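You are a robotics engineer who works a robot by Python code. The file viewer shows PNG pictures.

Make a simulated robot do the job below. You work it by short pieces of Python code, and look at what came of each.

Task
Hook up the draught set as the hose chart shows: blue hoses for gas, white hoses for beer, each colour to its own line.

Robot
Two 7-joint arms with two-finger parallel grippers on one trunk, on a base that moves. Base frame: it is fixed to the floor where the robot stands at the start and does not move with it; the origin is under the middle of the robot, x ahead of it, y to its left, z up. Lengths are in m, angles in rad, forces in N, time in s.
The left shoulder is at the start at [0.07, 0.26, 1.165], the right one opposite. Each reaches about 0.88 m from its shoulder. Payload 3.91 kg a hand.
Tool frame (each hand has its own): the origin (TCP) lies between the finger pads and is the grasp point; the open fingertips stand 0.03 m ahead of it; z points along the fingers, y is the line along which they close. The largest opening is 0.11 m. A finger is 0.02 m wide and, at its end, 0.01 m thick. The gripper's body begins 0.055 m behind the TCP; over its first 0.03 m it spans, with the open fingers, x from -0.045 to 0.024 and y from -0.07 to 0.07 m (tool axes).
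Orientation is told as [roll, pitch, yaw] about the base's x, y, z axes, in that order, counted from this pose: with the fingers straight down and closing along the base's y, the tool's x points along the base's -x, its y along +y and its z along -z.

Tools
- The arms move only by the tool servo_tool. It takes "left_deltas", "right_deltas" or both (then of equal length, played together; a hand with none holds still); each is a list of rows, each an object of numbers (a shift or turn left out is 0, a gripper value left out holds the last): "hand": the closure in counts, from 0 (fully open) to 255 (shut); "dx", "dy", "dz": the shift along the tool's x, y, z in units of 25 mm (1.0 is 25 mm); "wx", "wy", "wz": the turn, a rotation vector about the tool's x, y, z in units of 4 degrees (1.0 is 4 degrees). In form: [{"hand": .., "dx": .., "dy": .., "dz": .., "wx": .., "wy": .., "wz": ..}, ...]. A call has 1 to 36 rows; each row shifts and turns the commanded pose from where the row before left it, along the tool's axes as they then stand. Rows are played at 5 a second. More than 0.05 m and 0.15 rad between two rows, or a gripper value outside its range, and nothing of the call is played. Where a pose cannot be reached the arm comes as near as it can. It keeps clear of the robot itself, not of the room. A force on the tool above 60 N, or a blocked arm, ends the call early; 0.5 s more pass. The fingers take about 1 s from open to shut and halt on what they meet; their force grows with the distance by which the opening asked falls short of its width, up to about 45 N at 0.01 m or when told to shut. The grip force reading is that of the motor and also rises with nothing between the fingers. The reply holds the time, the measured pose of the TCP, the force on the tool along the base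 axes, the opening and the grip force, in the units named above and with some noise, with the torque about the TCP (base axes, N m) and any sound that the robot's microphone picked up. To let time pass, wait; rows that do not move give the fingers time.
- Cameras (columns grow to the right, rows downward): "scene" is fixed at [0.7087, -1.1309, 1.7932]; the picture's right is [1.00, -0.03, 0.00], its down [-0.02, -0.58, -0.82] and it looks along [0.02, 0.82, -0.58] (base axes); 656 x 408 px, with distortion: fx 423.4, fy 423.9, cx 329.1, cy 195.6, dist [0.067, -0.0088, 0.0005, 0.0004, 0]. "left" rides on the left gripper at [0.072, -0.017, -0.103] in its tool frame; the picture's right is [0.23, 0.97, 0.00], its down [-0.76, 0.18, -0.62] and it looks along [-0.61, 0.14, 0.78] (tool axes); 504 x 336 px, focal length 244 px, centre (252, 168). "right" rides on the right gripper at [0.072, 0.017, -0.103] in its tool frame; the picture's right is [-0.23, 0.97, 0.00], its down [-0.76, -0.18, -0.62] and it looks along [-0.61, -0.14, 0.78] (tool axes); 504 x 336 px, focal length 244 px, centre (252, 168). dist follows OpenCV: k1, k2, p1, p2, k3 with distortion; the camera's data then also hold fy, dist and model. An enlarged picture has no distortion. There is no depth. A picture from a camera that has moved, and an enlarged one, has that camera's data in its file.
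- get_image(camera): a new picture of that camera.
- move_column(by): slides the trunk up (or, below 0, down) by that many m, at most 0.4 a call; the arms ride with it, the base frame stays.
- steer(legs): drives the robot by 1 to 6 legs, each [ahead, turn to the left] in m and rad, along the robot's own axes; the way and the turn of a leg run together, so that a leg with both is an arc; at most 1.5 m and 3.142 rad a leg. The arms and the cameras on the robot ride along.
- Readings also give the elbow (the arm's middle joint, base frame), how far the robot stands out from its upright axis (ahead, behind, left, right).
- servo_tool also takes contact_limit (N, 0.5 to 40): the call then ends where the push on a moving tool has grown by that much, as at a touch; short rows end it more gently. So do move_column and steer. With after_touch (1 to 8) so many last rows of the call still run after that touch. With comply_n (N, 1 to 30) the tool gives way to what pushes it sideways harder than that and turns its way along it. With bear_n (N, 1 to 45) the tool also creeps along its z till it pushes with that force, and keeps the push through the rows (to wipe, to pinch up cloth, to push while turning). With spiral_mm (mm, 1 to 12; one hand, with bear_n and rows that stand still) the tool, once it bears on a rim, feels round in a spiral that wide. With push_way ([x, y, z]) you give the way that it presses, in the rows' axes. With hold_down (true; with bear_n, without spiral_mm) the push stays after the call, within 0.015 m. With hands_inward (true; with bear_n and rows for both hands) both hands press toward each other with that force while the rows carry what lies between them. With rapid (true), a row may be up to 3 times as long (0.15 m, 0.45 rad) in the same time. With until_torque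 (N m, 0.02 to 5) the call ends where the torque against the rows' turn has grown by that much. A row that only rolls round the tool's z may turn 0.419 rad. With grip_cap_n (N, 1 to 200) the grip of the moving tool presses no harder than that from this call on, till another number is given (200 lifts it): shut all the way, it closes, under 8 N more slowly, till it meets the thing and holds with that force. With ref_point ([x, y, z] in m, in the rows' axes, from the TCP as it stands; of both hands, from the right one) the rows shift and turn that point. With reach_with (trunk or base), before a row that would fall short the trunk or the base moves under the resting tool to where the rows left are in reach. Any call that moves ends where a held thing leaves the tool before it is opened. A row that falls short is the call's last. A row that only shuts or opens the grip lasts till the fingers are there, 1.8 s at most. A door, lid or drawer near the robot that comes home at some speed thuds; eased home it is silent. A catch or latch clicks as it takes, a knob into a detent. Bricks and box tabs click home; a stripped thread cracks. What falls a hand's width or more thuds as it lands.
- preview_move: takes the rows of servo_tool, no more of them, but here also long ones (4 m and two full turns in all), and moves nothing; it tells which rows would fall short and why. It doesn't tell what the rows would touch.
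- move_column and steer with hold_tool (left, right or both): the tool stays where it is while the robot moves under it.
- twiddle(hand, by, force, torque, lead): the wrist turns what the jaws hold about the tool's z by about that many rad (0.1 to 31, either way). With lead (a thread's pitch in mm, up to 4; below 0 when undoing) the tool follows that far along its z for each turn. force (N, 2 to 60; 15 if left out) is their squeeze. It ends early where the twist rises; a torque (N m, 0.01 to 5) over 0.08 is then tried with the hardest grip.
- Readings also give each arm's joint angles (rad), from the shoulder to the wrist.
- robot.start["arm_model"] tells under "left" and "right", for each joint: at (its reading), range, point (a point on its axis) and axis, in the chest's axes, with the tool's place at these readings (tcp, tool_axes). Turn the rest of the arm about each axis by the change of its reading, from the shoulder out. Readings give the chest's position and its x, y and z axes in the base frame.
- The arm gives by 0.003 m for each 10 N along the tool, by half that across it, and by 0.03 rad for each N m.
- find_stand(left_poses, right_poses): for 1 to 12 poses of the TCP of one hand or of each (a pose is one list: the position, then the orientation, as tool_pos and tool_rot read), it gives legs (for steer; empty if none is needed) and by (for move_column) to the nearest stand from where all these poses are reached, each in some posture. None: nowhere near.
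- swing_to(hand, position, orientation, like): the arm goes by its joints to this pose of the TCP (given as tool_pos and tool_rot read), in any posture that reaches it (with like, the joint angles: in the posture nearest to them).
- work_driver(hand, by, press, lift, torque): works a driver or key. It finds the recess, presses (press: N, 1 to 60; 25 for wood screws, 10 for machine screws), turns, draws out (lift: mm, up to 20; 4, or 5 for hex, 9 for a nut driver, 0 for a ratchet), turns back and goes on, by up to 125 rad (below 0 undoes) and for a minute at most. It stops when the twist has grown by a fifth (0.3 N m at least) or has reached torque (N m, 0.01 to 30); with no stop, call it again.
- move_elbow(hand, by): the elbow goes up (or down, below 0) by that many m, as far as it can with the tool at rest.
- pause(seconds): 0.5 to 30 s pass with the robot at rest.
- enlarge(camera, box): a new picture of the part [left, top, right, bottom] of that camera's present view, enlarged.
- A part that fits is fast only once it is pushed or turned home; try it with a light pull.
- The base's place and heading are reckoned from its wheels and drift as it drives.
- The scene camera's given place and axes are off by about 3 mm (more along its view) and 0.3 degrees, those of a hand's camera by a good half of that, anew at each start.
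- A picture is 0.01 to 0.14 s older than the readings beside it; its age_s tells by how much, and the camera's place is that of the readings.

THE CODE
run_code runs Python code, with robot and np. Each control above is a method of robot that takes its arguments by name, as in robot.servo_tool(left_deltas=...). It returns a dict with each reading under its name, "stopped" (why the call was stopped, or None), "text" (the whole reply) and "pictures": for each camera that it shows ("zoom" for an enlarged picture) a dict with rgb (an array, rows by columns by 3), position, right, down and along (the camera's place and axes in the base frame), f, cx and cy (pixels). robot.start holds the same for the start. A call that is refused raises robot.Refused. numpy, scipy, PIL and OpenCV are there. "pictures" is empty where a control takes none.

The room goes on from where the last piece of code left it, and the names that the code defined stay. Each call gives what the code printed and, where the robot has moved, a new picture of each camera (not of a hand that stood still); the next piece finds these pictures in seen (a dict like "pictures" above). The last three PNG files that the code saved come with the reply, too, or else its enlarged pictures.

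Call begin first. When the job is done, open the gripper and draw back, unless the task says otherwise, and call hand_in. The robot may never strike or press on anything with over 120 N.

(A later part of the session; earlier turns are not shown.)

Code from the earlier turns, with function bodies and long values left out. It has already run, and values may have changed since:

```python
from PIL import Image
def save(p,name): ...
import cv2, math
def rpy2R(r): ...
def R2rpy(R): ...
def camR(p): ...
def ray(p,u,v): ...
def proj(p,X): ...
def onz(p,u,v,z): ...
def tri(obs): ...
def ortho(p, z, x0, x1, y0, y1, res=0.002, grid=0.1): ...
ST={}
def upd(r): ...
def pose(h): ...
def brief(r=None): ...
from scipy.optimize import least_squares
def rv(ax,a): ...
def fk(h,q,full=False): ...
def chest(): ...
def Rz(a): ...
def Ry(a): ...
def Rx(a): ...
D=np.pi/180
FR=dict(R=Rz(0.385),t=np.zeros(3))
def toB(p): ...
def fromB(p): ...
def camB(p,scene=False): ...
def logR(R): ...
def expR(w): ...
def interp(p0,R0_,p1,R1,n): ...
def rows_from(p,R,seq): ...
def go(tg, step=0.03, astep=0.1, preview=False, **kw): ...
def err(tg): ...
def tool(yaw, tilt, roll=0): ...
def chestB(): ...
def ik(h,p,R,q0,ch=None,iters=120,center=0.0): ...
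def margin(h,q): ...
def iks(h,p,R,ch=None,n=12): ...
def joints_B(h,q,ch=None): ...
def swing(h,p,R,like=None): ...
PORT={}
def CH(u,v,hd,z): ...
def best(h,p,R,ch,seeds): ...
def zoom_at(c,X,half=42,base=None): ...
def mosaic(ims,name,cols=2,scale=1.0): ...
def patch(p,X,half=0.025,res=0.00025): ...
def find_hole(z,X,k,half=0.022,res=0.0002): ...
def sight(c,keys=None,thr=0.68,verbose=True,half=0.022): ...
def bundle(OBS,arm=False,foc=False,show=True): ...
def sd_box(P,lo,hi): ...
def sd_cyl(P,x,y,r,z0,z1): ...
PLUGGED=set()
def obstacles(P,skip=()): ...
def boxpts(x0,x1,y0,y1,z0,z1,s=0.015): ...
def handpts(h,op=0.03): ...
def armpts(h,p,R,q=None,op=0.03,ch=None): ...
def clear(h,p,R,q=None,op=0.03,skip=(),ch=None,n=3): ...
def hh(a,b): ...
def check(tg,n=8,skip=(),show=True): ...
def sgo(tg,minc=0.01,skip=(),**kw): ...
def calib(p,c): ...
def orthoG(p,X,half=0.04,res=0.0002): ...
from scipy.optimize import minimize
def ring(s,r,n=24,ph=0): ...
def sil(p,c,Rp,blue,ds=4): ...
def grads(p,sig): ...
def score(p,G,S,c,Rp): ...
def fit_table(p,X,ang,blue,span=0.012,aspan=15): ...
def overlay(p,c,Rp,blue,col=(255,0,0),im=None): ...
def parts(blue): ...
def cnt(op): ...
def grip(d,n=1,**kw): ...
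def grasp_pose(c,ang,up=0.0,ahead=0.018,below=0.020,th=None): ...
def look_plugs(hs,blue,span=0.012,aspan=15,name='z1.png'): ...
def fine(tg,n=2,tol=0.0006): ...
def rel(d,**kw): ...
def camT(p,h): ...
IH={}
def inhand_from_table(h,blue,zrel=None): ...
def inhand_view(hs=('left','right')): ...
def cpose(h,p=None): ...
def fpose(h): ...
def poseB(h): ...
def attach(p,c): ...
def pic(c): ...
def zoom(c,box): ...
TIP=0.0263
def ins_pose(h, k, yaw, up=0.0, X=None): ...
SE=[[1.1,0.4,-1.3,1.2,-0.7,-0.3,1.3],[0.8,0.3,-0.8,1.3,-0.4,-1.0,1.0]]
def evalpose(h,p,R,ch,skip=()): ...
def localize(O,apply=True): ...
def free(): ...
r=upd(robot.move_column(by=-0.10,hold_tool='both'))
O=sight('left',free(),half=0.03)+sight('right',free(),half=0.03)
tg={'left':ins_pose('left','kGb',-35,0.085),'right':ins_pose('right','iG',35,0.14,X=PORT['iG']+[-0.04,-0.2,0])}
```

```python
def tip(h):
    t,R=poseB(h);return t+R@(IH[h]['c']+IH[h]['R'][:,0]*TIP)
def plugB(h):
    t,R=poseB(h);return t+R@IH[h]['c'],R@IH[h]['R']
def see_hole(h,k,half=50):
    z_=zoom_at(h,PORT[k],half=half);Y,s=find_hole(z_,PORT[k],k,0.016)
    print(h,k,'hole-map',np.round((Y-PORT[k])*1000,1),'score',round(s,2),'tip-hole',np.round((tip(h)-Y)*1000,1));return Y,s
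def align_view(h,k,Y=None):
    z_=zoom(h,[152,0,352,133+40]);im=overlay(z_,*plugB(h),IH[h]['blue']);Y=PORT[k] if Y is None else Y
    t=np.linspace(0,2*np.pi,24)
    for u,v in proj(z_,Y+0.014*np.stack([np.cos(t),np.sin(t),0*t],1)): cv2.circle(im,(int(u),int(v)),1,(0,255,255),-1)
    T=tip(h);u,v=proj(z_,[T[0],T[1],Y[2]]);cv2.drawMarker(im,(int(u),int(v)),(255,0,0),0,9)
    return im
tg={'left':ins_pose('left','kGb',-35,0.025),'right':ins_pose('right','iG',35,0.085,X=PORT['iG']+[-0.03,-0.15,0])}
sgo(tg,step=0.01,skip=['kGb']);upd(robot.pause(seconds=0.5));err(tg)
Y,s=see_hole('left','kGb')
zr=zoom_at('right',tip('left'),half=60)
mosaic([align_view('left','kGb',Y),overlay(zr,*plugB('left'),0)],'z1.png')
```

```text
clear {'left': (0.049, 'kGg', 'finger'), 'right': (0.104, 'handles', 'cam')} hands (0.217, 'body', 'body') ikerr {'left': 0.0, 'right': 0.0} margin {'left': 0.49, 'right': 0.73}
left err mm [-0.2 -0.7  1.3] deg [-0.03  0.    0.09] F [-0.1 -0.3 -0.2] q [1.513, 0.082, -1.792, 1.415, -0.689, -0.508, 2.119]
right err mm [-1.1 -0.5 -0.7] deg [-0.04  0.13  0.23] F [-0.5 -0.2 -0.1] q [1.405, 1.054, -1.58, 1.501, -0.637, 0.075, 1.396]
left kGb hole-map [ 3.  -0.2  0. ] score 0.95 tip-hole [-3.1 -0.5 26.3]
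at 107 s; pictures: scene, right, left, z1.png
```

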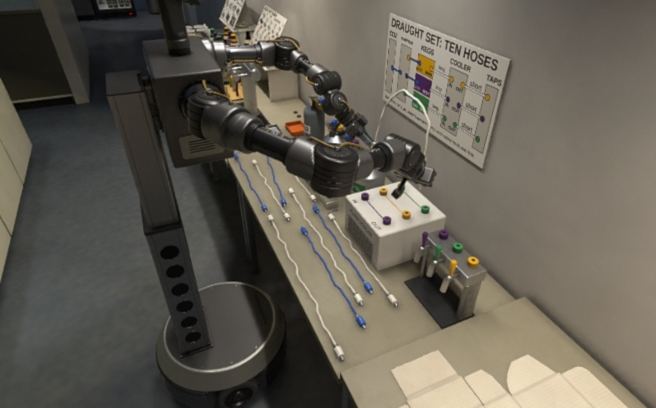

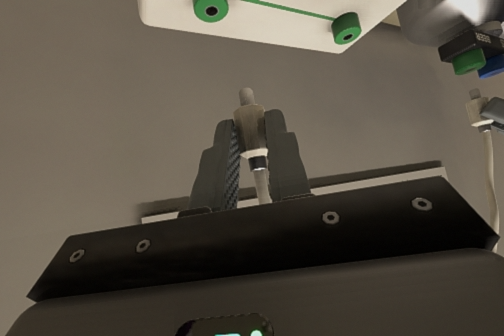

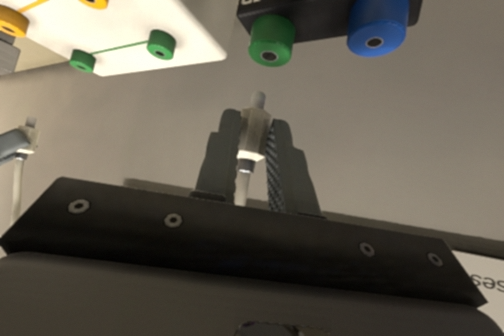

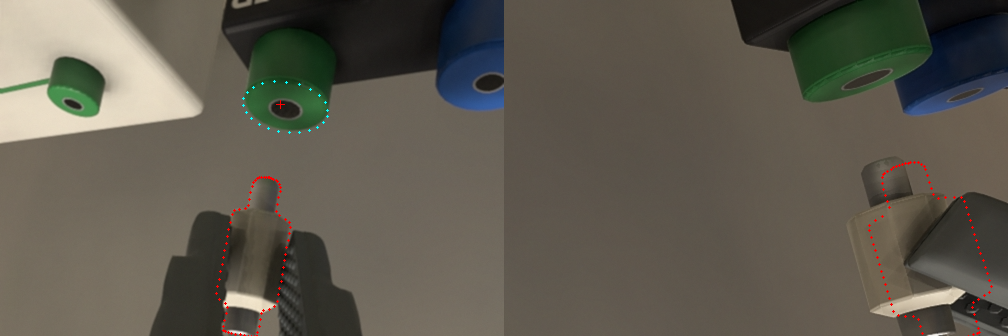

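```python
def fit_shift(p,c,Rp,blue,span=0.008):
    # shift across the line of sight that best fits the silhouette
    d=c-p['position'];L=np.linalg.norm(d);d/=L;e1=np.cross(d,[0,0,1]);e1/=np.linalg.norm(e1);e2=np.cross(e1,d);px=p['f']*0.001/L
    S=sil(p,c,Rp,blue);G=grads(p,max(1,px*0.6));g=np.arange(-span,span+1e-6,0.001)
    b=max((score(p,G,S,c+e1*i+e2*j,Rp),i,j) for i in g for j in g);x=np.array([b[1]*1000,b[2]*1000,0]);G=grads(p,max(1,px*0.35))
    f=lambda x:(c+(e1*x[0]+e2*x[1])/1000,rv(d,x[2]*D)@Rp)
    o=minimize(lambda x:-score(p,G,S,*f(x)),x,method='Nelder-Mead',options=dict(initial_simplex=x+np.vstack([np.zeros(3),np.diag([.5,.5,2])]),xatol=0.03,fatol=1e-4))
    return f(o.x)+(o.x,e1,-o.fun)
def side(hc,h,k,half=60):
    z_=zoom_at(hc,(tip(h)+PORT[k])/2,half=half)
    if z_ is None: print('not in view');return None
    c,Rp,x,e1,s=fit_shift(z_,*plugB(h),IH[h]['blue']);T=c+Rp[:,0]*TIP
    Y,s2=find_hole(z_,PORT[k],k,0.03)
    print('side',hc,'plug shift',np.round(x,1),'score',round(s,2),'e1',np.round(e1,2),'hole-map across',round((Y-PORT[k])@e1*1000,1),'score',round(s2,2),'tip-hole across',round((T-Y)@e1*1000,1))
    im=overlay(z_,c,Rp,IH[h]['blue']);u,v=proj(z_,Y);cv2.drawMarker(im,(int(u),int(v)),(0,255,255),0,9);u,v=proj(z_,[T[0],T[1],Y[2]]);cv2.drawMarker(im,(int(u),int(v)),(255,0,0),0,9)
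    return im
im=side('right','left','kGb')
O=sight('left',free())+sight('right',free());localize(O,False)
mosaic([im],'z1.png')
```

```text
side right plug shift [ 3.9 -3.2  0.7] score 0.16 e1 [ 0.95 -0.31  0.  ] hole-map across 1.7 score 0.27 tip-hole across 2.0
left kGg(2.7,0.1) kGb(3.0,-0.1) iG(3.5,-1.0) oG(3.9,-2.7)
right iG(0.9,-0.1)
localize shift mm [-2.1 -0.3 -0.5] deg -0.07 res mm [0.1 0.2 0.5 0.6 1.2]
at 107 s; pictures: z1.png
```

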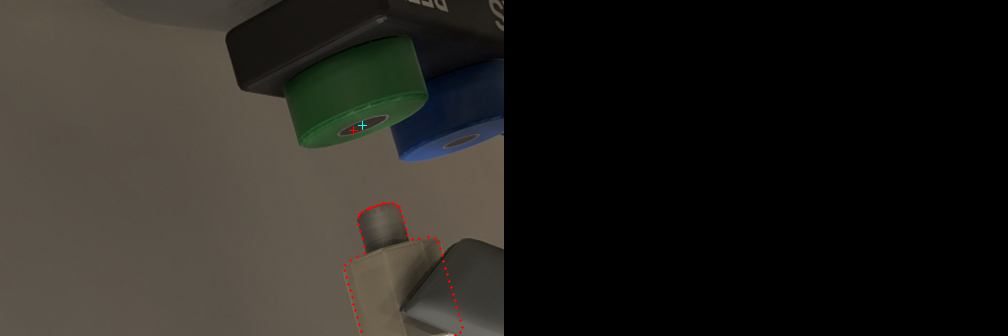

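```python
def pnp(O,rot=0.004):
    POS=np.array([o['pos'] for o in O]);DD=np.array([o['R']@o['d'] for o in O]);P=np.array([PORT[o['k']] for o in O])
    def e_(x):
        d=DD@expR(x[3:]).T;w=P-(POS+x[:3]);return w-d*(w*d).sum(1)[:,None]
    s=least_squares(lambda x:np.r_[e_(x).ravel()/0.0003,x[:3]/0.004,x[3:]/rot],np.zeros(6),x_scale=0.001);print('pnp cam shift',np.round(s.x*1000,1),'res',np.round(np.linalg.norm(e_(s.x),axis=1)*1000,1));return s.x
pnp([o for o in O if o['c']=='left'])
rel({'left':[0,0,-0.016]},step=0.005);upd(robot.pause(seconds=0.5))
Y,s=see_hole('left','kGb');pnp(sight('left',free()))
im=side('right','left','kGb')
mosaic([align_view('left','kGb',Y),im],'z1.png')
```

```text
pnp cam shift [-2.3 -0.2 -0.2  1.9  0.7 -0.6] res [0.1 0.  0.1 0. ]
left kGb hole-map [ 0.9 -0.2  0. ] score 0.84 tip-hole [-1.5 -0.6 10.2]
left kGg(0.5,-0.5) kGb(0.9,-0.3) iY(1.3,-0.5) iG(1.5,-0.6) oG(2.0,-1.6)
pnp cam shift [-1.3  0.4  0.5  1.9  0.7 -0.4] res [0.1 0.  0.1 0.1 0. ]
side right plug shift [ 4.3 -1.9  0.8] score 0.17 e1 [ 0.95 -0.31  0.  ] hole-map across 1.4 score 0.21 tip-hole across 2.2
at 108 s; pictures: scene, left, z1.png
```

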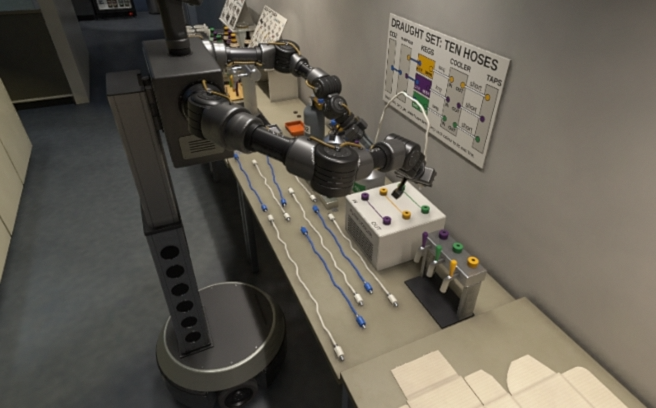

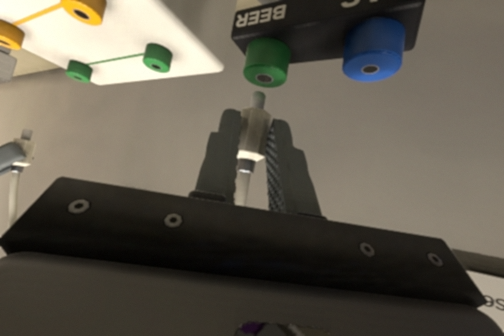

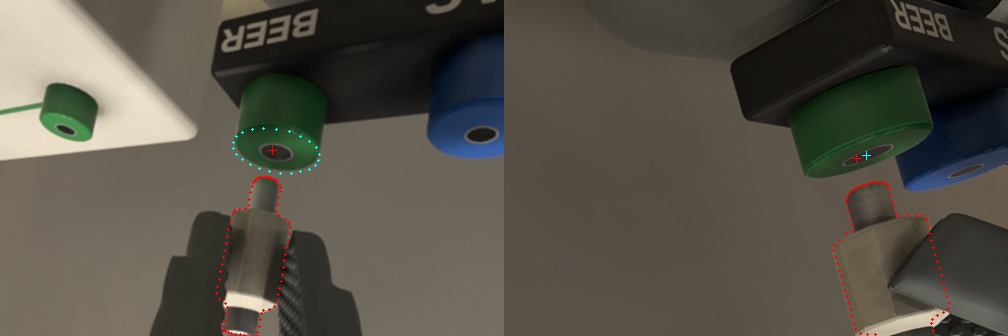

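```python
def set_depth(h,dd):
    o=camT(pic(h),h)['position'];c=IH[h]['c'];IH[h]['c']=c+(c-o)/np.linalg.norm(c-o)*dd
set_depth('left',0.003)
rel({'left':[-0.0012,0.0027,-0.004]});upd(robot.pause(seconds=0.5))
Y,s=see_hole('left','kGb');im=side('right','left','kGb')
def F(h): return np.round(np.array(ST[h+'_force'])@FR['R'],1)
def M(h): return np.round(np.array(ST[h+'_moment'])@FR['R'],2)
r=rel({'left':[0,0,-0.022]},step=0.0015,contact_limit=6);print(r['text'][-300:]);print('tip-port',np.round((tip('left')-PORT['kGb'])*1000,1),F('left'),M('left'))
mosaic([im,zoom_at('right',PORT['kGb']+[0,0,0.01],half=60),align_view('left','kGb')],'z1.png',cols=3)
```

```text
left kGb hole-map [0.2 0.3 0. ] score 0.84 tip-hole [-0.2 -0.4  5.1]
side right plug shift [-7.9 -2.8  1. ] score 0.17 e1 [ 0.95 -0.31  0.  ] hole-map across 1.4 score 0.22 tip-hole across -9.8
STOPPED stopped in row 12 (left hand): the force on the tool changed by as much as was asked; the commanded pose now lies on the row's line, as far along as the tool got
4, 0.333, 0.64]
chest position: [0.2667, 0.1086, 1.3303]
chest axes: [[0.9282, 0.372, 0.0], [-0.372, 0.9282, 0.0001], [0.0, -0.0001, 1.0]]
stopped in row 12 (left hand): the force on the tool changed by as much as was asked; the commanded pose now lies on the row's line, as far along as the tool got
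tip-port [ 0.9  0.8 -6.5] [-0.3  1.1  0.6] [-0.02  0.05 -0.04]
at 112 s; pictures: scene, left, z1.png
```

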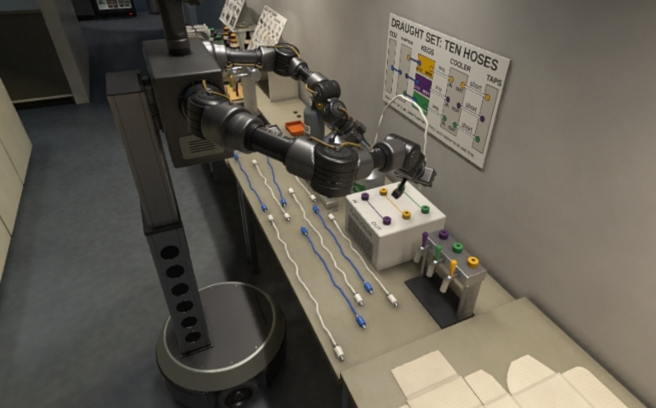

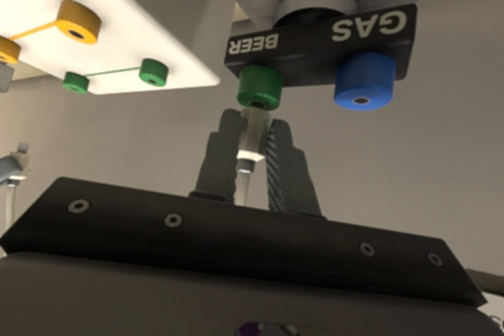

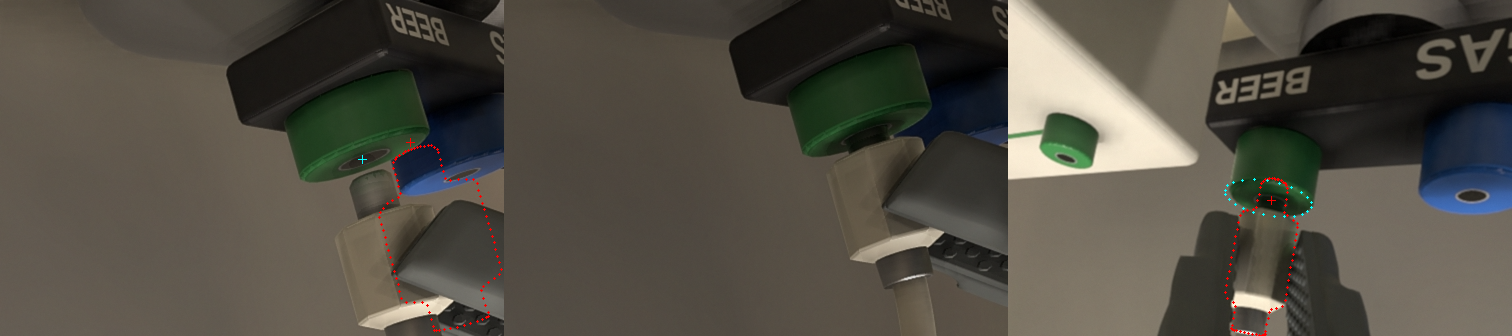

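```python
def extra(r): return {k:v for k,v in r.items() if k not in robot.start}
for i in range(5):
    r=rel({'left':[0,0,-0.002]},step=0.001,contact_limit=22);print('tip-port',np.round((tip('left')-PORT['kGb'])*1000,1),F('left'),M('left'),extra(r))
    if r['stopped'] or F('left')[2]>20 or 'click' in r['text']: break
print(r['text'])
mosaic([zoom_at('right',PORT['kGb']+[0,0,0.01],half=60),align_view('left','kGb')],'z1.png',cols=2)
```

```text
tip-port [ 0.6  0.4 -6.6] [-0.2  1.1  3.3] [-0.   -0.03  0.02] {"left joints allow a turn about the tool's z of": [5.585, -2.618]}
tip-port [ 0.5  0.1 -6.1] [-0.4  1.4  7.4] [-0.07 -0.11  0.04] {"left joints allow a turn about the tool's z of": [5.585, -2.618]}
tip-port [-0.3 -0.2 -6.8] [-1.   1.   8.4] [-0.08 -0.15  0.03] {"left joints allow a turn about the tool's z of": [5.585, -2.618]}
tip-port [ 0.6  0.5 -8.2] [ 0.1  1.1 11.7] [-0.11 -0.22  0.05] {"left joints allow a turn about the tool's z of": [5.585, -2.618]}
tip-port [  0.6   0.9 -11.8] [-1.1  2.   9.9] [-0.05 -0.14  0.01] {"left joints allow a turn about the tool's z of": [5.585, -2.618], 'heard': 'snap'}
t: 116.5
left_tool_pos: [0.8943, 0.2832, 1.0157]
left_tool_rot: [-0.004, -0.795, -0.22]
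left_force: [-1.8, 1.4, 9.9]
left_moment: [0.01, -0.15, 0.01]
left_opening: 0.0177
left_gripper_force: 44.9
left_joint angles: [1.438, 0.087, -1.819, 1.382, -0.6, -0.538, 2.044]
left_elbow: [0.5817, 0.5183, 1.2752]
right_tool_pos: [1.0229, -0.015, 1.069]
right_tool_rot: [0.001, -0.79, 0.997]
right_force: [-0.2, -0.3, 0.6]
right_moment: [0.04, 0.01, -0.01]
right_opening: 0.0175
right_gripper_force: 44.9
right_joint angles: [1.405, 1.054, -1.58, 1.501, -0.637, 0.075, 1.396]
right_elbow: [0.7422, -0.3195, 1.2955]
left joints allow a turn about the tool's z of: [5.585, -2.618]
trunk travel left (down, up): [-0.842, 0.098]
robot x, y, heading: [0.2628, 0.1076, 0.383]
stands out: [0.69, 0.284, 0.334, 0.64]
chest position: [0.2649, 0.1078, 1.3311]
chest axes: [[0.9282, 0.3721, 0.0009], [-0.3721, 0.9282, -0.0002], [-0.0009, -0.0002, 1.0]]
heard: snap
at 117 s; pictures: scene, left, z1.png
```

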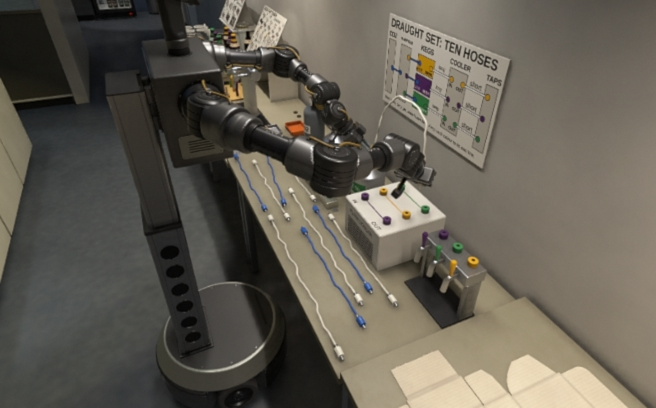

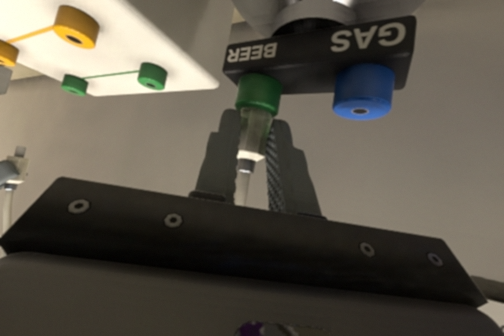

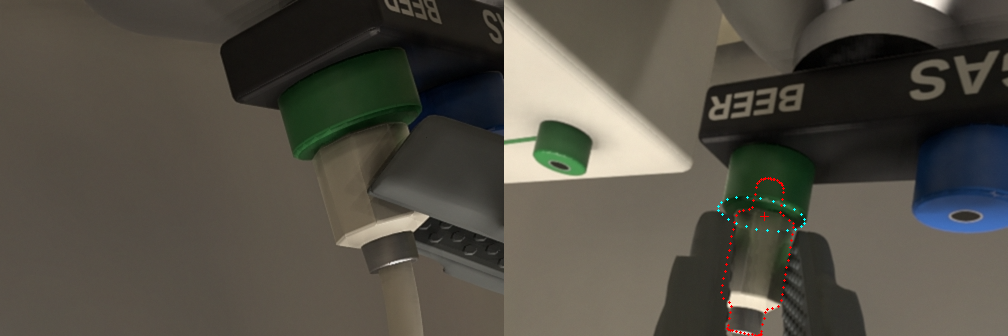

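```python
def pull(h,k,target=3.5,nmax=14):
    log=[]
    for i in range(nmax):
        fz=F(h)[2];dz=float(np.clip((fz+target)/3000,0.001,0.004))
        r=rel({h:[0,0,dz]},step=0.002);log.append((round((tip(h)-PORT[k])[2]*1000,1),float(F(h)[2])))
        if r.get('heard'): print('heard',r['heard'])
        if F(h)[2]<-target+0.5 or log[-1][0]>-5: break
    upd(robot.pause(seconds=0.6));print('pull (depth mm, Fz)',[(float(a),b) for a,b in log],'mean F',F(h))
    return F(h)[2]<-1.8
print(pull('left','kGb'))
mosaic([zoom_at('right',PORT['kGb']+[0,0,0.01],half=60),align_view('left','kGb')],'z1.png',cols=2)
```

```text
pull (depth mm, Fz) [(-11.4, 2.3), (-10.9, -0.9), (-11.4, -5.0)] mean F [-1.3  0.1 -6.2]
True
at 119 s; pictures: scene, z1.png
```

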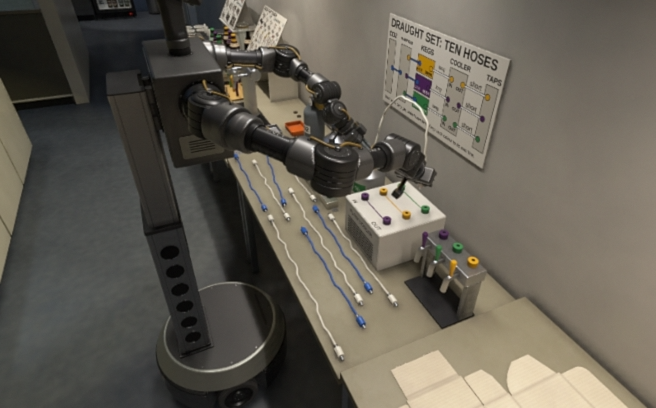

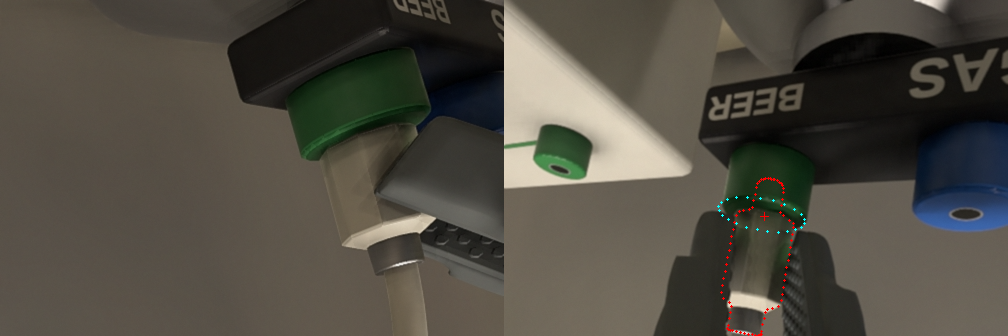

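```python
def release(h,k,back=0.07,op=0.034):
    f=F(h);rel({h:[0,0,float(np.clip(f[2]/3000,-0.003,0.003))]})
    grip({h:op});upd(robot.pause(seconds=0.5));print('released; F',F(h),'op',ST[h+'_opening'])
    PLUGGED.add(k);IH.pop(h,None)
    p,R=poseB(h);r=go({h:(p-R[:,2]*back,R)},step=0.006,contact_limit=6);print('F',F(h))
release('left','kGb')
tg={'right':ins_pose('right','iG',35,0.025)}
sgo(tg,step=0.012,skip=['iG']);upd(robot.pause(seconds=0.5));err(tg)
Y,s=see_hole('right','iG');pnp(sight('right',free()))
def fit_shift(p,c,Rp,blue,span=0.005):
    d=c-p['position'];L=np.linalg.norm(d);d/=L;e1=np.cross(d,[0,0,1]);e1/=np.linalg.norm(e1);e2=np.cross(e1,d);px=p['f']*0.001/L
    S=sil(p,c,Rp,blue);G=grads(p,max(1,px*0.6));g=np.arange(-span,span+1e-6,0.001)
    b=max((score(p,G,S,c+e1*i+e2*j,Rp),i,j) for i in g for j in g);x=np.array([b[1]*1000,b[2]*1000,0]);G=grads(p,max(1,px*0.35))
    f=lambda x:(c+(e1*x[0]+e2*x[1])/1000,rv(d,x[2]*D)@Rp)
    o=minimize(lambda x:-score(p,G,S,*f(x)),x,method='Nelder-Mead',options=dict(initial_simplex=x+np.vstack([np.zeros(3),np.diag([.5,.5,2])]),xatol=0.03,fatol=1e-4))
    return f(o.x)+(o.x,e1,-o.fun)
im=side('left','right','iG',half=45)
mosaic([align_view('right','iG',Y)]+([im] if im is not None else []),'z1.png')
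```

```text
released; F [-0.  -0.3 -0.5] op 0.0336
F [ 0.3 -0.6 -0.5]
clear {'right': (0.063, 'cooler', 'finger')} hands (0.118, 'finger', 'body') ikerr {'right': 0.0} margin {'right': 0.85}
right err mm [-2.2  1.8  0.8] deg [-0.01  0.11  0.23] F [ 0.1 -0.9  0.1] q [1.295, 0.757, -1.566, 1.487, -0.565, -0.192, 1.504]
right iG hole-map [0.4 1.5 0. ] score 0.94 tip-hole [-2.8  0.4 25.8]
right kGg(-0.1,1.3) iG(0.4,1.5)
pnp cam shift [-0.1 -1.3 -0.2  0.8  0.3 -0.7] res [0. 0.]
side left plug shift [0.6 0.1 0.4] score 0.12 e1 [-0.77 -0.64  0.  ] hole-map across 0.6 score 0.96 tip-hole across 0.4
at 129 s; pictures: scene, right, left, z1.png
```

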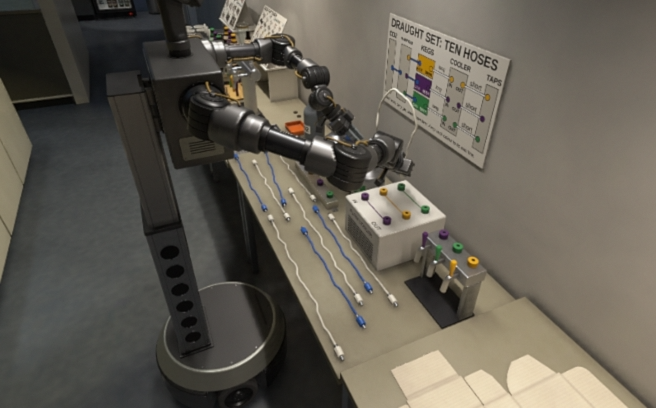

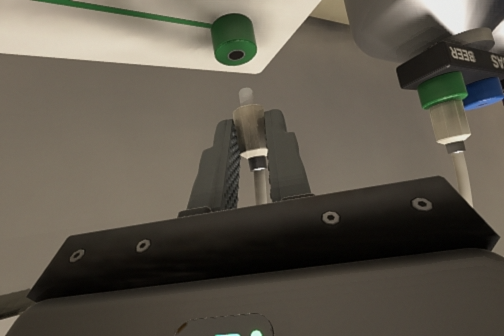

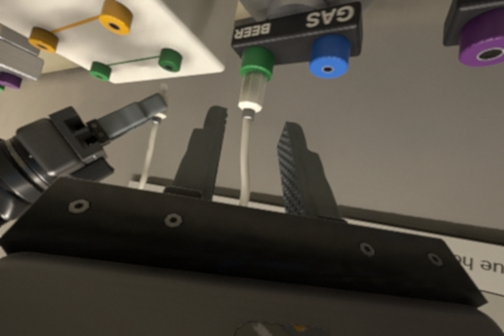

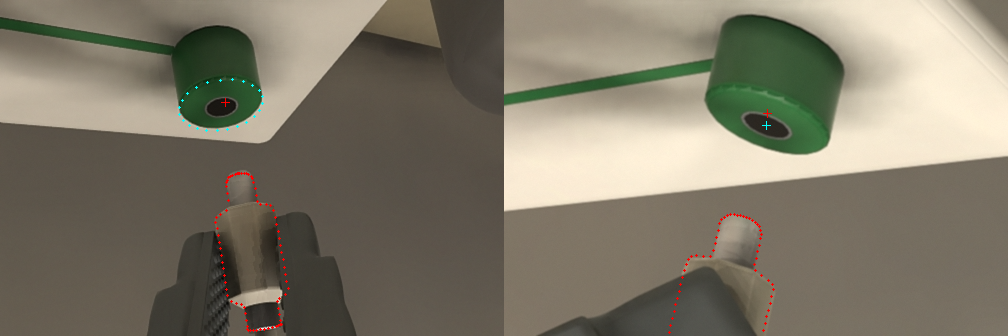

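```python
def offset(h,k,hc=None,half=45):
    z_=zoom_at(h,PORT[k],half=50);Y,s=find_hole(z_,PORT[k],k,0.016);T=tip(h);ims=[align_view(h,k,Y)]
    d=(Y-z_['position'])[:2];d/=np.linalg.norm(d);l=np.array([-d[1],d[0]]);e=(T-Y)[:2]
    A=[l/0.4,d/1.8];b=[e@l/0.4,e@d/1.8];msg='own lat %.1f dep %.1f (s %.2f, hole-map %s)'%(e@l*1e3,e@d*1e3,s,np.round((Y-PORT[k])[:2]*1e3,1))
    if hc:
        z2=zoom_at(hc,(T+PORT[k])/2,half=half)
        if z2 is not None:
            c,Rp,x,e1,s1=fit_shift(z2,*plugB(h),IH[h]['blue']);T2=c+Rp[:,0]*TIP;Y2,s2=find_hole(z2,PORT[k],k,0.02);a=(T2-Y2)@e1
            msg+='; side %.1f (plug shift %s s %.2f, hole s %.2f)'%(a*1e3,np.round(x,1),s1,s2)
            im=overlay(z2,c,Rp,IH[h]['blue']);u,v=proj(z2,Y2);cv2.drawMarker(im,(int(u),int(v)),(0,255,255),0,9);u,v=proj(z2,[T2[0],T2[1],Y2[2]]);cv2.drawMarker(im,(int(u),int(v)),(255,0,0),0,9);ims.append(im)
            if s2>0.6 and np.abs(x[:2]).max()<4.5: A.append(e1[:2]/0.7);b.append(a/0.7)
            else: msg+=' [side unused]'
    o=np.linalg.lstsq(np.array(A),np.array(b),rcond=None)[0];print(h,k,msg,'-> offset',np.round(o*1e3,1),'height',round((T-Y)[2]*1e3,1))
    return o,(T-Y)[2],s,ims
def depth(h,k): return round(float((tip(h)-PORT[k])[2]*1000),1)
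def push_home(h,k):
    r=rel({h:[0,0,-(depth(h,k)/1000+0.011)]},step=0.0015,contact_limit=6);print('touch at',depth(h,k),F(h),r.get('heard'))
    if depth(h,k)>-3.5: print('ON THE RIM');return False
    snap=bool(r.get('heard'));log=[]
    for i in range(9):
        if snap: break
        r=rel({h:[0,0,-0.002]},step=0.001);log.append((depth(h,k),float(F(h)[2])));snap=r.get('heard')
        if F(h)[2]>24: break
    print('push',log,'heard',snap,'F',F(h));return bool(snap)
o,hz,s,ims=offset('right','iG','left')
rel({'right':[-o[0],-o[1],0.008-hz]},step=0.005);upd(robot.pause(seconds=0.5))
o,hz,s,ims=offset('right','iG','left')
rel({'right':[-o[0],-o[1],0]})
if push_home('right','iG'): print(pull('right','iG'))
mosaic(ims+[align_view('right','iG'),zoom_at('left',PORT['iG']+[0,0,0.01],half=45)],'z1.png',scale=0.8)
```

```text
right iG own lat 1.7 dep -2.3 (s 0.94, hole-map [0.4 1.5]); side 0.4 (plug shift [0.6 0.1 0.4] s 0.12, hole s 0.96) -> offset [-1.6  1. ] height 25.8
right iG own lat -0.8 dep -1.3 (s 0.88, hole-map [-0.1  1.3]); side 0.7 (plug shift [-0.5  0.6 -1.8] s 0.21, hole s 0.90) -> offset [-0.2 -1. ] height 6.9
STOPPED stopped in row 13 (right hand): the force on the tool changed by as much as was asked; the commanded pose now lies on the row's line, as far along as the tool got
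touch at -6.3 [ 0.5 -0.5  0.3] None
push [(-6.3, 5.1), (-6.4, 6.7), (-6.8, 9.6), (-7.5, 9.8), (-12.1, 10.3)] heard snap F [-1.7  0.4 10.3]
pull (depth mm, Fz) [(-11.6, 4.6), (-11.0, -0.4), (-11.3, -4.0)] mean F [-1.7 -1.6 -4.4]
True
at 141 s; pictures: scene, right, z1.png
```

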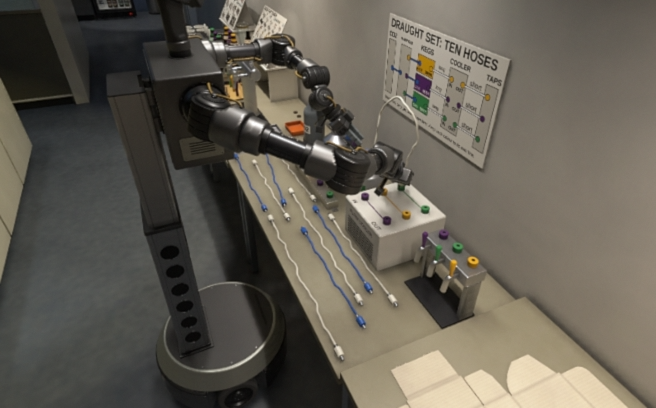

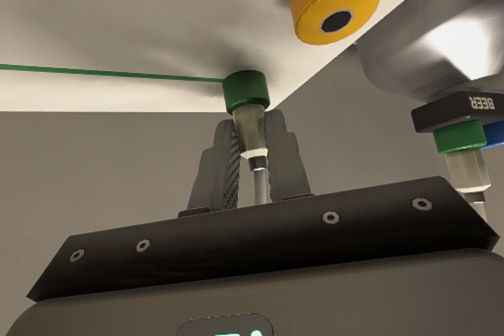

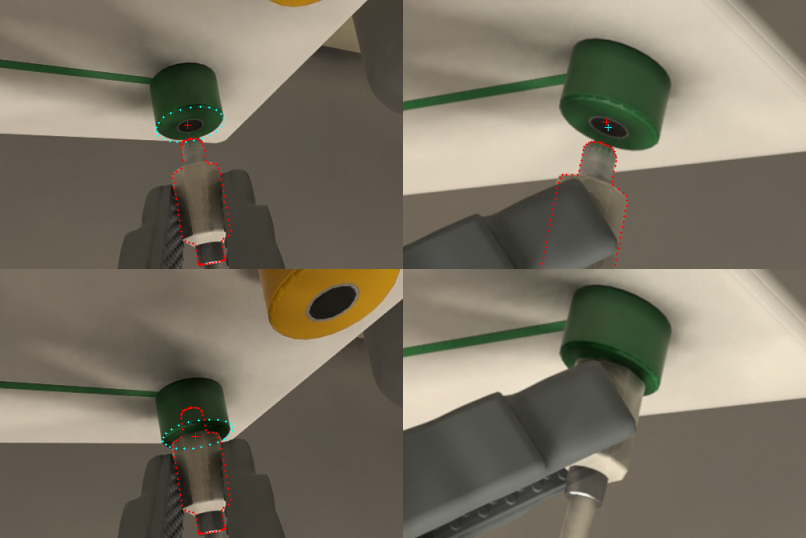

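```python
release('right','iG')
sgo({'left':([0.68,0.25,1.08],tool(-35,40)),'right':([0.68,-0.33,1.06],tool(35,40))})
upd(robot.pause(seconds=1))
save(zoom('scene',[280,70,500,250]),'z1.png')
```

```text
released; F [ 0.1 -0.3 -0.2] op 0.0337
F [ 0.1 -1.3 -0.4]
clear {'left': (0.074, 'kGb', 'finger'), 'right': (0.059, 'iG', 'finger')} hands (0.175, 'body', 'body') ikerr {'left': 0.068, 'right': 0.0} margin {'left': 0.02, 'right': 0.02}
Traceback (most recent call last):
  File "code46", line 3, in <module>
    sgo({'left':([0.68,0.25,1.08],tool(-35,40)),'right':([0.68,-0.33,1.06],tool(35,40))})
    ~~~^^^^^^^^^^^^^^^^^^^^^^^^^^^^^^^^^^^^^^^^^^^^^^^^^^^^^^^^^^^^^^^^^^^^^^^^^^^^^^^^^^
  File "code21", line 60, in sgo
    if c<minc or 'every row' not in pv: raise RuntimeError('not played: clearance %.3f; %s'%(c,pv))
                                        ^^^^^^^^^^^^^^^^^^^^^^^^^^^^^^^^^^^^^^^^^^^^^^^^^^^^^^^^^^^
RuntimeError: not played: clearance 0.059; left hand would fall short: row 11, 12, 13 (row 11: joint 3, 4 at its end (1 is at the shoulder); short by 0.009 m and 0.0 rad; the last pose is in reach with the trunk moved by 0.1 m; with reach_with the robot looks for a place from which the rows are in reach)
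at 146 s; pictures: scene, right
```

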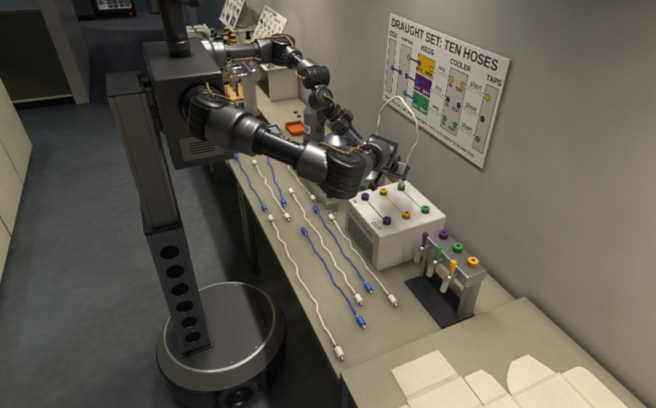

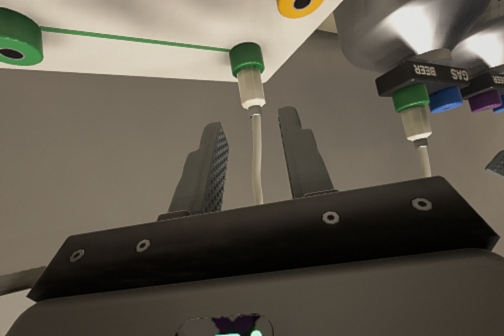

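```python
sgo({'left':([0.78,0.25,1.06],tool(-35,40)),'right':([0.78,-0.33,1.05],tool(35,40))})
def trunk_to(z,hold=None):
    by=min(z-ST['chest position'][2],ST['trunk travel left (down, up)'][1]-0.003)
    if abs(by)>0.005: upd(robot.move_column(by=float(by),**({'hold_tool':hold} if hold else {})))
trunk_to(1.43)
upd(robot.steer(legs=[[-0.2,0]]))
def baseB():
    x,y,a=ST['robot x, y, heading'];p=toB([x,y,0]);return np.array([p[0],p[1],(a-math.atan2(FR['R'][1,0],FR['R'][0,0]))/D])
print(baseB(),ST['stands out'])
save(zoom('scene',[280,70,500,250]),'z1.png')
```

```text
clear {'left': (0.064, 'kGb', 'finger'), 'right': (0.049, 'iG', 'finger')} hands (0.175, 'body', 'body') ikerr {'left': 0.0, 'right': 0.0} margin {'left': 0.23, 'right': 0.33}
[ 0.0904  0.0047 -0.3545] [0.53, 0.284, 0.645, 0.68]
at 154 s; pictures: scene, right, left, z1.png
```

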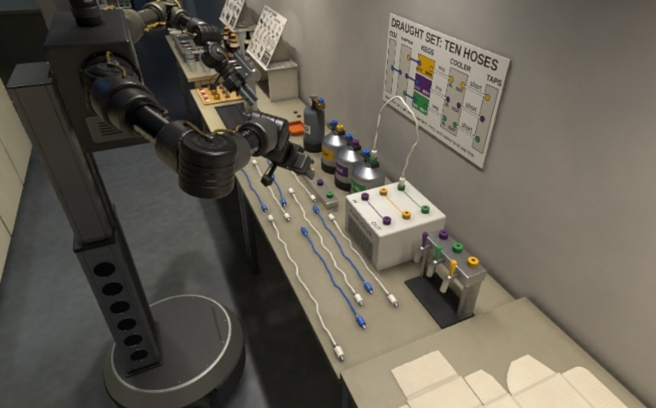

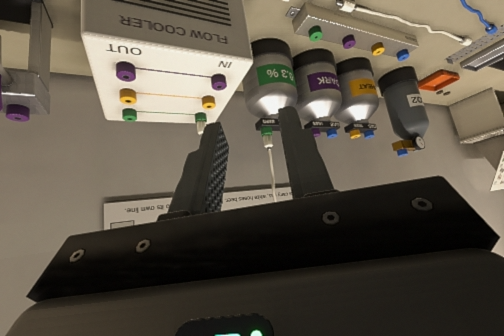

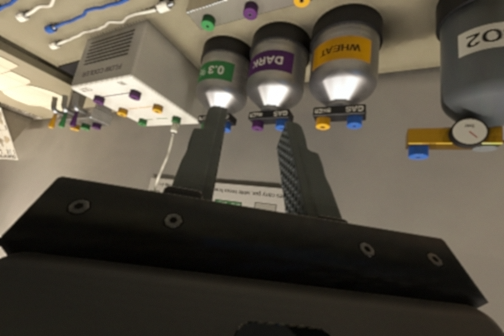

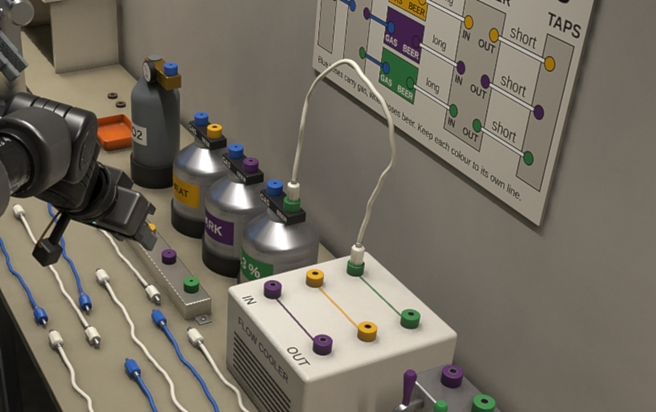

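```python
def wrap(a): return (a+180)%360-180
def drive_to(u,v,hd=0,umax=0.14):
    b=baseB();legs=[]
    if abs(v-b[1])<0.03 and abs(wrap(hd-b[2]))<3:
        legs=[[u-b[0],0]]
    else:
        if b[0]>umax+0.02:
            if abs(b[2])>2: upd(robot.steer(legs=[[0,-b[2]*D]]))
            upd(robot.steer(legs=[[umax-b[0],0]]));b=baseB()
        w=np.array([min(u,umax),v])-b[:2];a=math.atan2(w[1],w[0])/D;L=np.linalg.norm(w)
        if a>0: a-=180;L=-L      # always face right while shifting
        if a<-110: a+=180;L=-L
        legs=[[0,wrap(a-b[2])*D],[L,0],[0,-a*D]]
        if u>umax: legs.append([u-umax,0])
        if hd: legs.append([0,hd*D])
    r=upd(robot.steer(legs=[[float(x) for x in l] for l in legs]));print('drove',np.round(legs,2).tolist(),r['stopped'],baseB())
def reloc(hs=('left','right'),half=0.035,apply=True):
    upd(robot.pause(seconds=0.5));O=[]
    for h in hs: O+=sight(h,free(),half=half,thr=0.72)
    return localize(O,apply) if len(O)>=3 else print('too few')
drive_to(0.235,-0.2)
sgo({'left':([0.69,0.14,1.02],tool(-70,10)),'right':([0.68,-0.53,1.04],tool(70,10))})
reloc();Image.fromarray(np.zeros((4,4,3),np.uint8)).save('z1.png')
```

```text
drove [[0.0, -1.33], [0.21, 0.0], [0.0, 1.33], [0.09, 0.0]] None [ 0.245  -0.2092  0.3331]
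clear {'left': (0.187, 'kegP', 'finger'), 'right': (0.148, 'handles', 'finger')} hands (0.476, 'body', 'body') ikerr {'left': 0.0, 'right': 0.0} margin {'left': 0.27, 'right': 0.34}
left mY(2.1,-1.3) mP(2.1,-1.8) mG(2.0,-2.5)
right tP(0.8,0.1)
localize shift mm [-1.2  1.2 -0.6] deg 0.14 res mm [0.1 0.4 0.7 1.4]
at 167 s; pictures: scene, right, left
```

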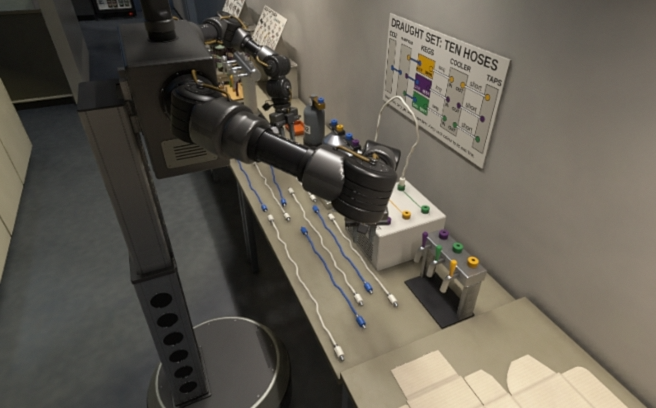

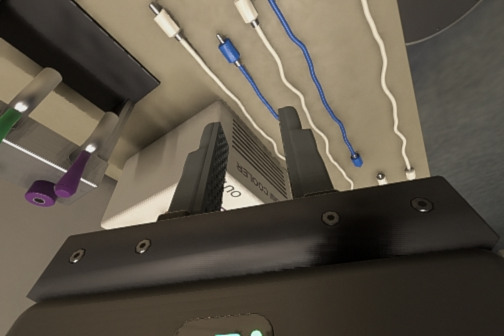

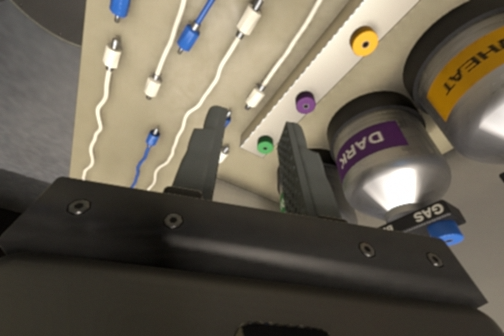

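```python
ZA=0.7707;ZT=0.761
PL={'left':([0.685,0.125,ZA],90),'right':([0.677,-0.525,ZA],-90)}
sgo({'left':([0.68,0.125,0.93],tool(-90,-10)),'right':([0.675,-0.52,0.93],tool(90,-10))})
tg={h:grasp_pose(*PL[h],0.045) for h in PL}
sgo(tg);upd(robot.pause(seconds=0.5));err(tg)
look_plugs(['left','right'],0)
```

```text
clear {'left': (0.123, 'mP', 'finger'), 'right': (0.077, 'cooler', 'body')} hands (0.446, 'j5', 'j5') ikerr {'left': 0.0, 'right': 0.0} margin {'left': 0.39, 'right': 0.25}
clear {'left': (0.046, 'table', 'finger'), 'right': (0.04, 'cooler', 'body')} hands (0.122, 'j5', 'j5') ikerr {'left': 0.0, 'right': 0.0} margin {'left': 0.07, 'right': 0.02}
left err mm [-0.3  2.1 -0.5] deg [-0.04 -0.22  0.01] F [-0.3 -0.1 -0.1] q [1.025, 0.03, -2.313, 0.906, -1.398, -0.387, 1.23]
right err mm [-2.  -1.2  0.5] deg [-0.02  0.45 -0.3 ] F [-0.8  0.9 -0.7] q [1.019, 0.03, -2.293, 0.941, -1.433, -0.386, 1.279]
left [0.682  0.1212 0.7707] 90.3 0.45
right [ 0.6797 -0.5246  0.7707] -90.2 0.55
at 171 s; pictures: scene, right, left, z1.png
```

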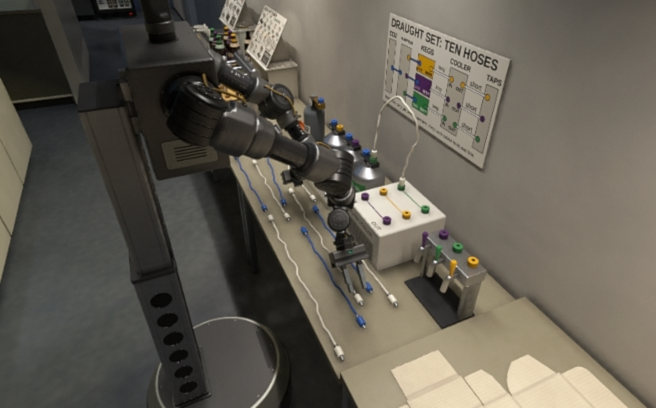

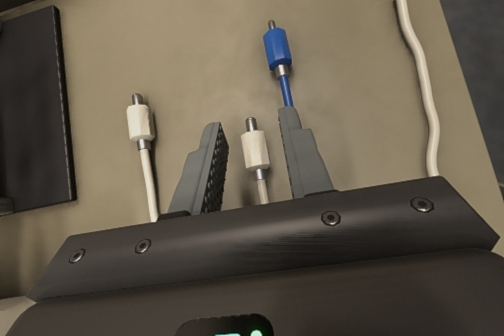

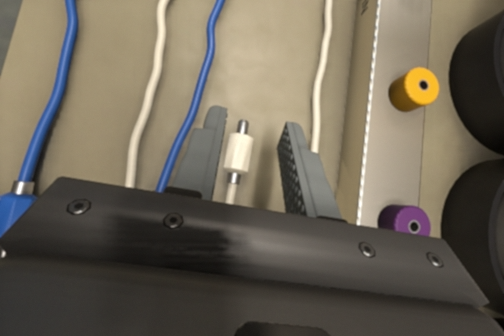

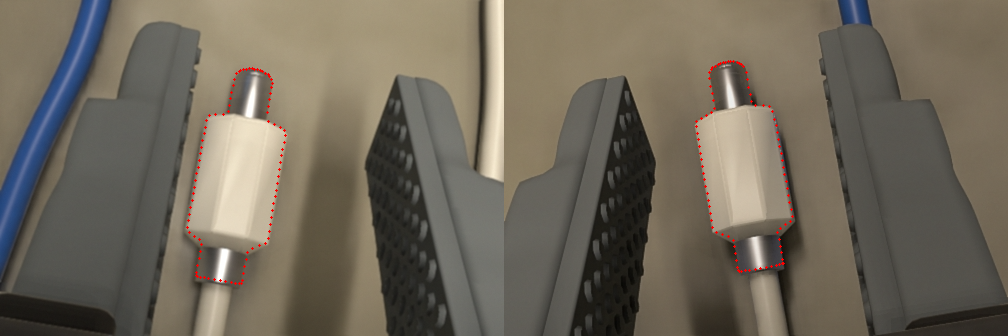

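```python
def fit_now(h,blue,span=0.003,aspan=5):
    z_=zoom_at(h,PL[h][0],half=70);c,an,s=fit_table(z_,*PL[h],blue,span,aspan);PL[h]=(c,an);return s
def take(hs,blue,op=0.029,minc=0.004):
    grip({h:op for h in hs})
    sgo({h:grasp_pose(*PL[h],0.016) for h in hs},minc=minc);upd(robot.pause(seconds=0.5));ims=[]
    for h in hs:
        s=fit_now(h,blue);go({h:grasp_pose(*PL[h],0.014)})
        r=rel({h:[0,0,-0.022]},step=0.002,contact_limit=3);zt=poseB(h)[0][2]
        s2=fit_now(h,blue);p,R=poseB(h);g=grasp_pose(*PL[h])[0]
        print(h,'touch z %.4f'%zt,'plug',PL[h][0],round(PL[h][1],1),'scores',round(s,2),round(s2,2),'lateral',np.round((g-p)[:2]*1000,1))
        if zt>ZA+0.0235: print('TOO HIGH');return False
        rel({h:np.r_[(g-p)[:2],0.001]});zz=(zt+0.001+poseB(h)[0][2])/2
        grip({h:0});ims.append(inhand_from_table(h,blue,0.5*0.0197+0.5*(zz-ZA)));print('opening',ST[h+'_opening'],ST[h+'_gripper_force'])
    mosaic(ims,'z1.png');return True
take(['left','right'],0)
```

```text
clear {'left': (0.017, 'table', 'finger'), 'right': (0.017, 'table', 'finger')} hands (0.118, 'j5', 'j5') ikerr {'left': 0.0, 'right': 0.0} margin {'left': 0.08, 'right': 0.05}
STOPPED stopped in row 11 (left hand): the force on the tool changed by as much as was asked; the commanded pose now lies on the row's line, as far along as the tool got
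left touch z 0.7887 plug [0.6825 0.1202 0.7707] 89.7 scores 0.51 0.52 lateral [0.7 1.2]
left in hand [-0.0012  0.0004  0.0262] [ 0.705  -0.0028  0.7092] 0.4
opening 0.0178 45.3
STOPPED stopped in row 10 (right hand): the force on the tool changed by as much as was asked; the commanded pose now lies on the row's line, as far along as the tool got
right touch z 0.7882 plug [ 0.6796 -0.5245  0.7707] -90.3 scores 0.55 0.58 lateral [0.7 0.1]
right in hand [-0.001  -0.      0.0263] [0.7047 0.0022 0.7095] 0.44
opening 0.0179 45.5
at 184 s; pictures: scene, right, left, z1.png
```

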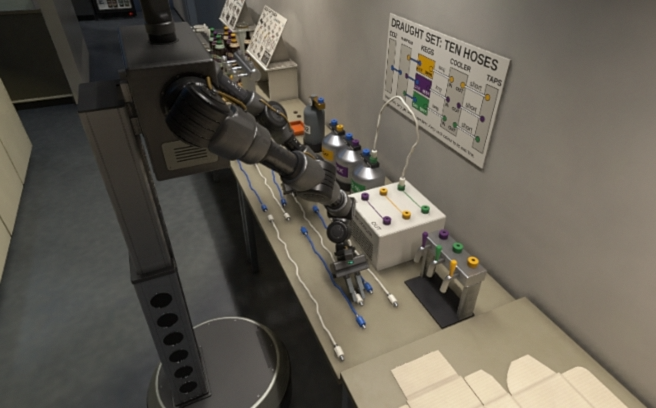

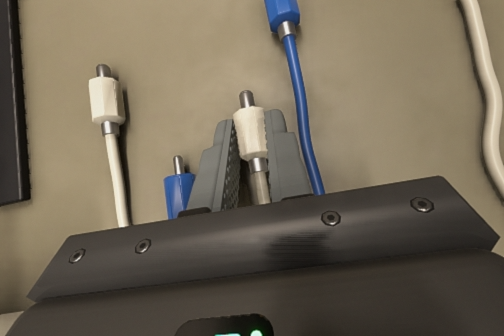

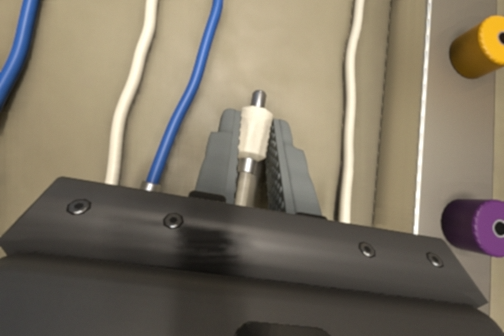

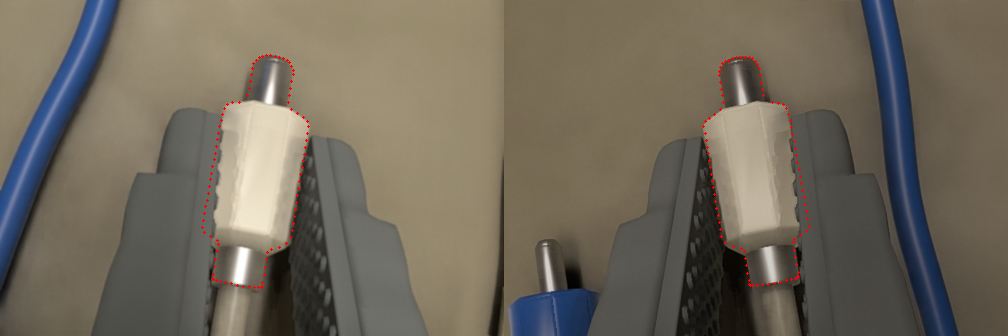

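```python
def lift_turn(sep1,sep2,u1=None,u2=None,z1=0.95,z2=1.10,vc=None):
    pl,pr=poseB('left')[0],poseB('right')[0];vm=(pl[1]+pr[1])/2
    rel({'left':[0,-0.003,0.04],'right':[0,0.003,0.04]},step=0.01)
    u1=u1 or (pl[0]+pr[0])/2;u2=u2 or u1;vc=vm if vc is None else vc
    sgo({'left':([u1,vm+sep1/2,z1],tool(-90,0)),'right':([u1,vm-sep1/2,z1],tool(90,0))},step=0.015,astep=0.06)
    sgo({'left':([u2,vc+sep2/2,z2],tool(-45,45)),'right':([u2,vc-sep2/2,z2],tool(45,45))},step=0.015,astep=0.06)
lift_turn(0.58,0.50,0.67,0.69)
mosaic(inhand_view(),'z1.png')
for u,hd in((0.245,0),(0.245,15),(0.30,0),(0.30,15),(0.30,25)):
    ch=CH(u,-0.21,hd,1.33);print(u,hd,[evalpose('left',*ins_pose('left','kYb',y,-0.013),ch,['kYb'])[:2] for y in(-15,-35)],[evalpose('right',*ins_pose('right','iY',y,-0.013),ch,['iY'])[:2] for y in(35,)])
```

```text
clear {'left': (0.054, 'table', 'finger'), 'right': (0.037, 'cooler', 'body')} hands (0.153, 'j5', 'j5') ikerr {'left': 0.0, 'right': 0.0} margin {'left': 0.02, 'right': 0.03}
clear {'left': (0.16, 'mP', 'finger'), 'right': (0.104, 'cooler', 'finger')} hands (0.411, 'body', 'body') ikerr {'left': 0.0, 'right': 0.0} margin {'left': 0.26, 'right': 0.24}
0.245 0 [(0.77, (0.024, 'kegY', 'finger')), (0.69, (0.024, 'kYg', 'finger'))] [(0.75, (0.024, 'cooler', 'finger'))]
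0.245 15 [(0.73, (0.024, 'kegY', 'finger')), (0.61, (0.024, 'kYg', 'finger'))] [(0.77, (0.024, 'cooler', 'finger'))]
0.3 0 [(0.81, (0.024, 'kegY', 'finger')), (0.75, (0.024, 'kYg', 'finger'))] [(0.75, (0.024, 'cooler', 'finger'))]
0.3 15 [(0.72, (0.024, 'kegY', 'finger')), (0.65, (0.024, 'kYg', 'finger'))] [(0.58, (0.024, 'cooler', 'finger'))]
0.3 25 [(0.72, (0.024, 'kegY', 'finger')), (0.66, (0.024, 'kYg', 'finger'))] [(0.44, (0.024, 'cooler', 'finger'))]
at 193 s; pictures: scene, right, left, z1.png
```

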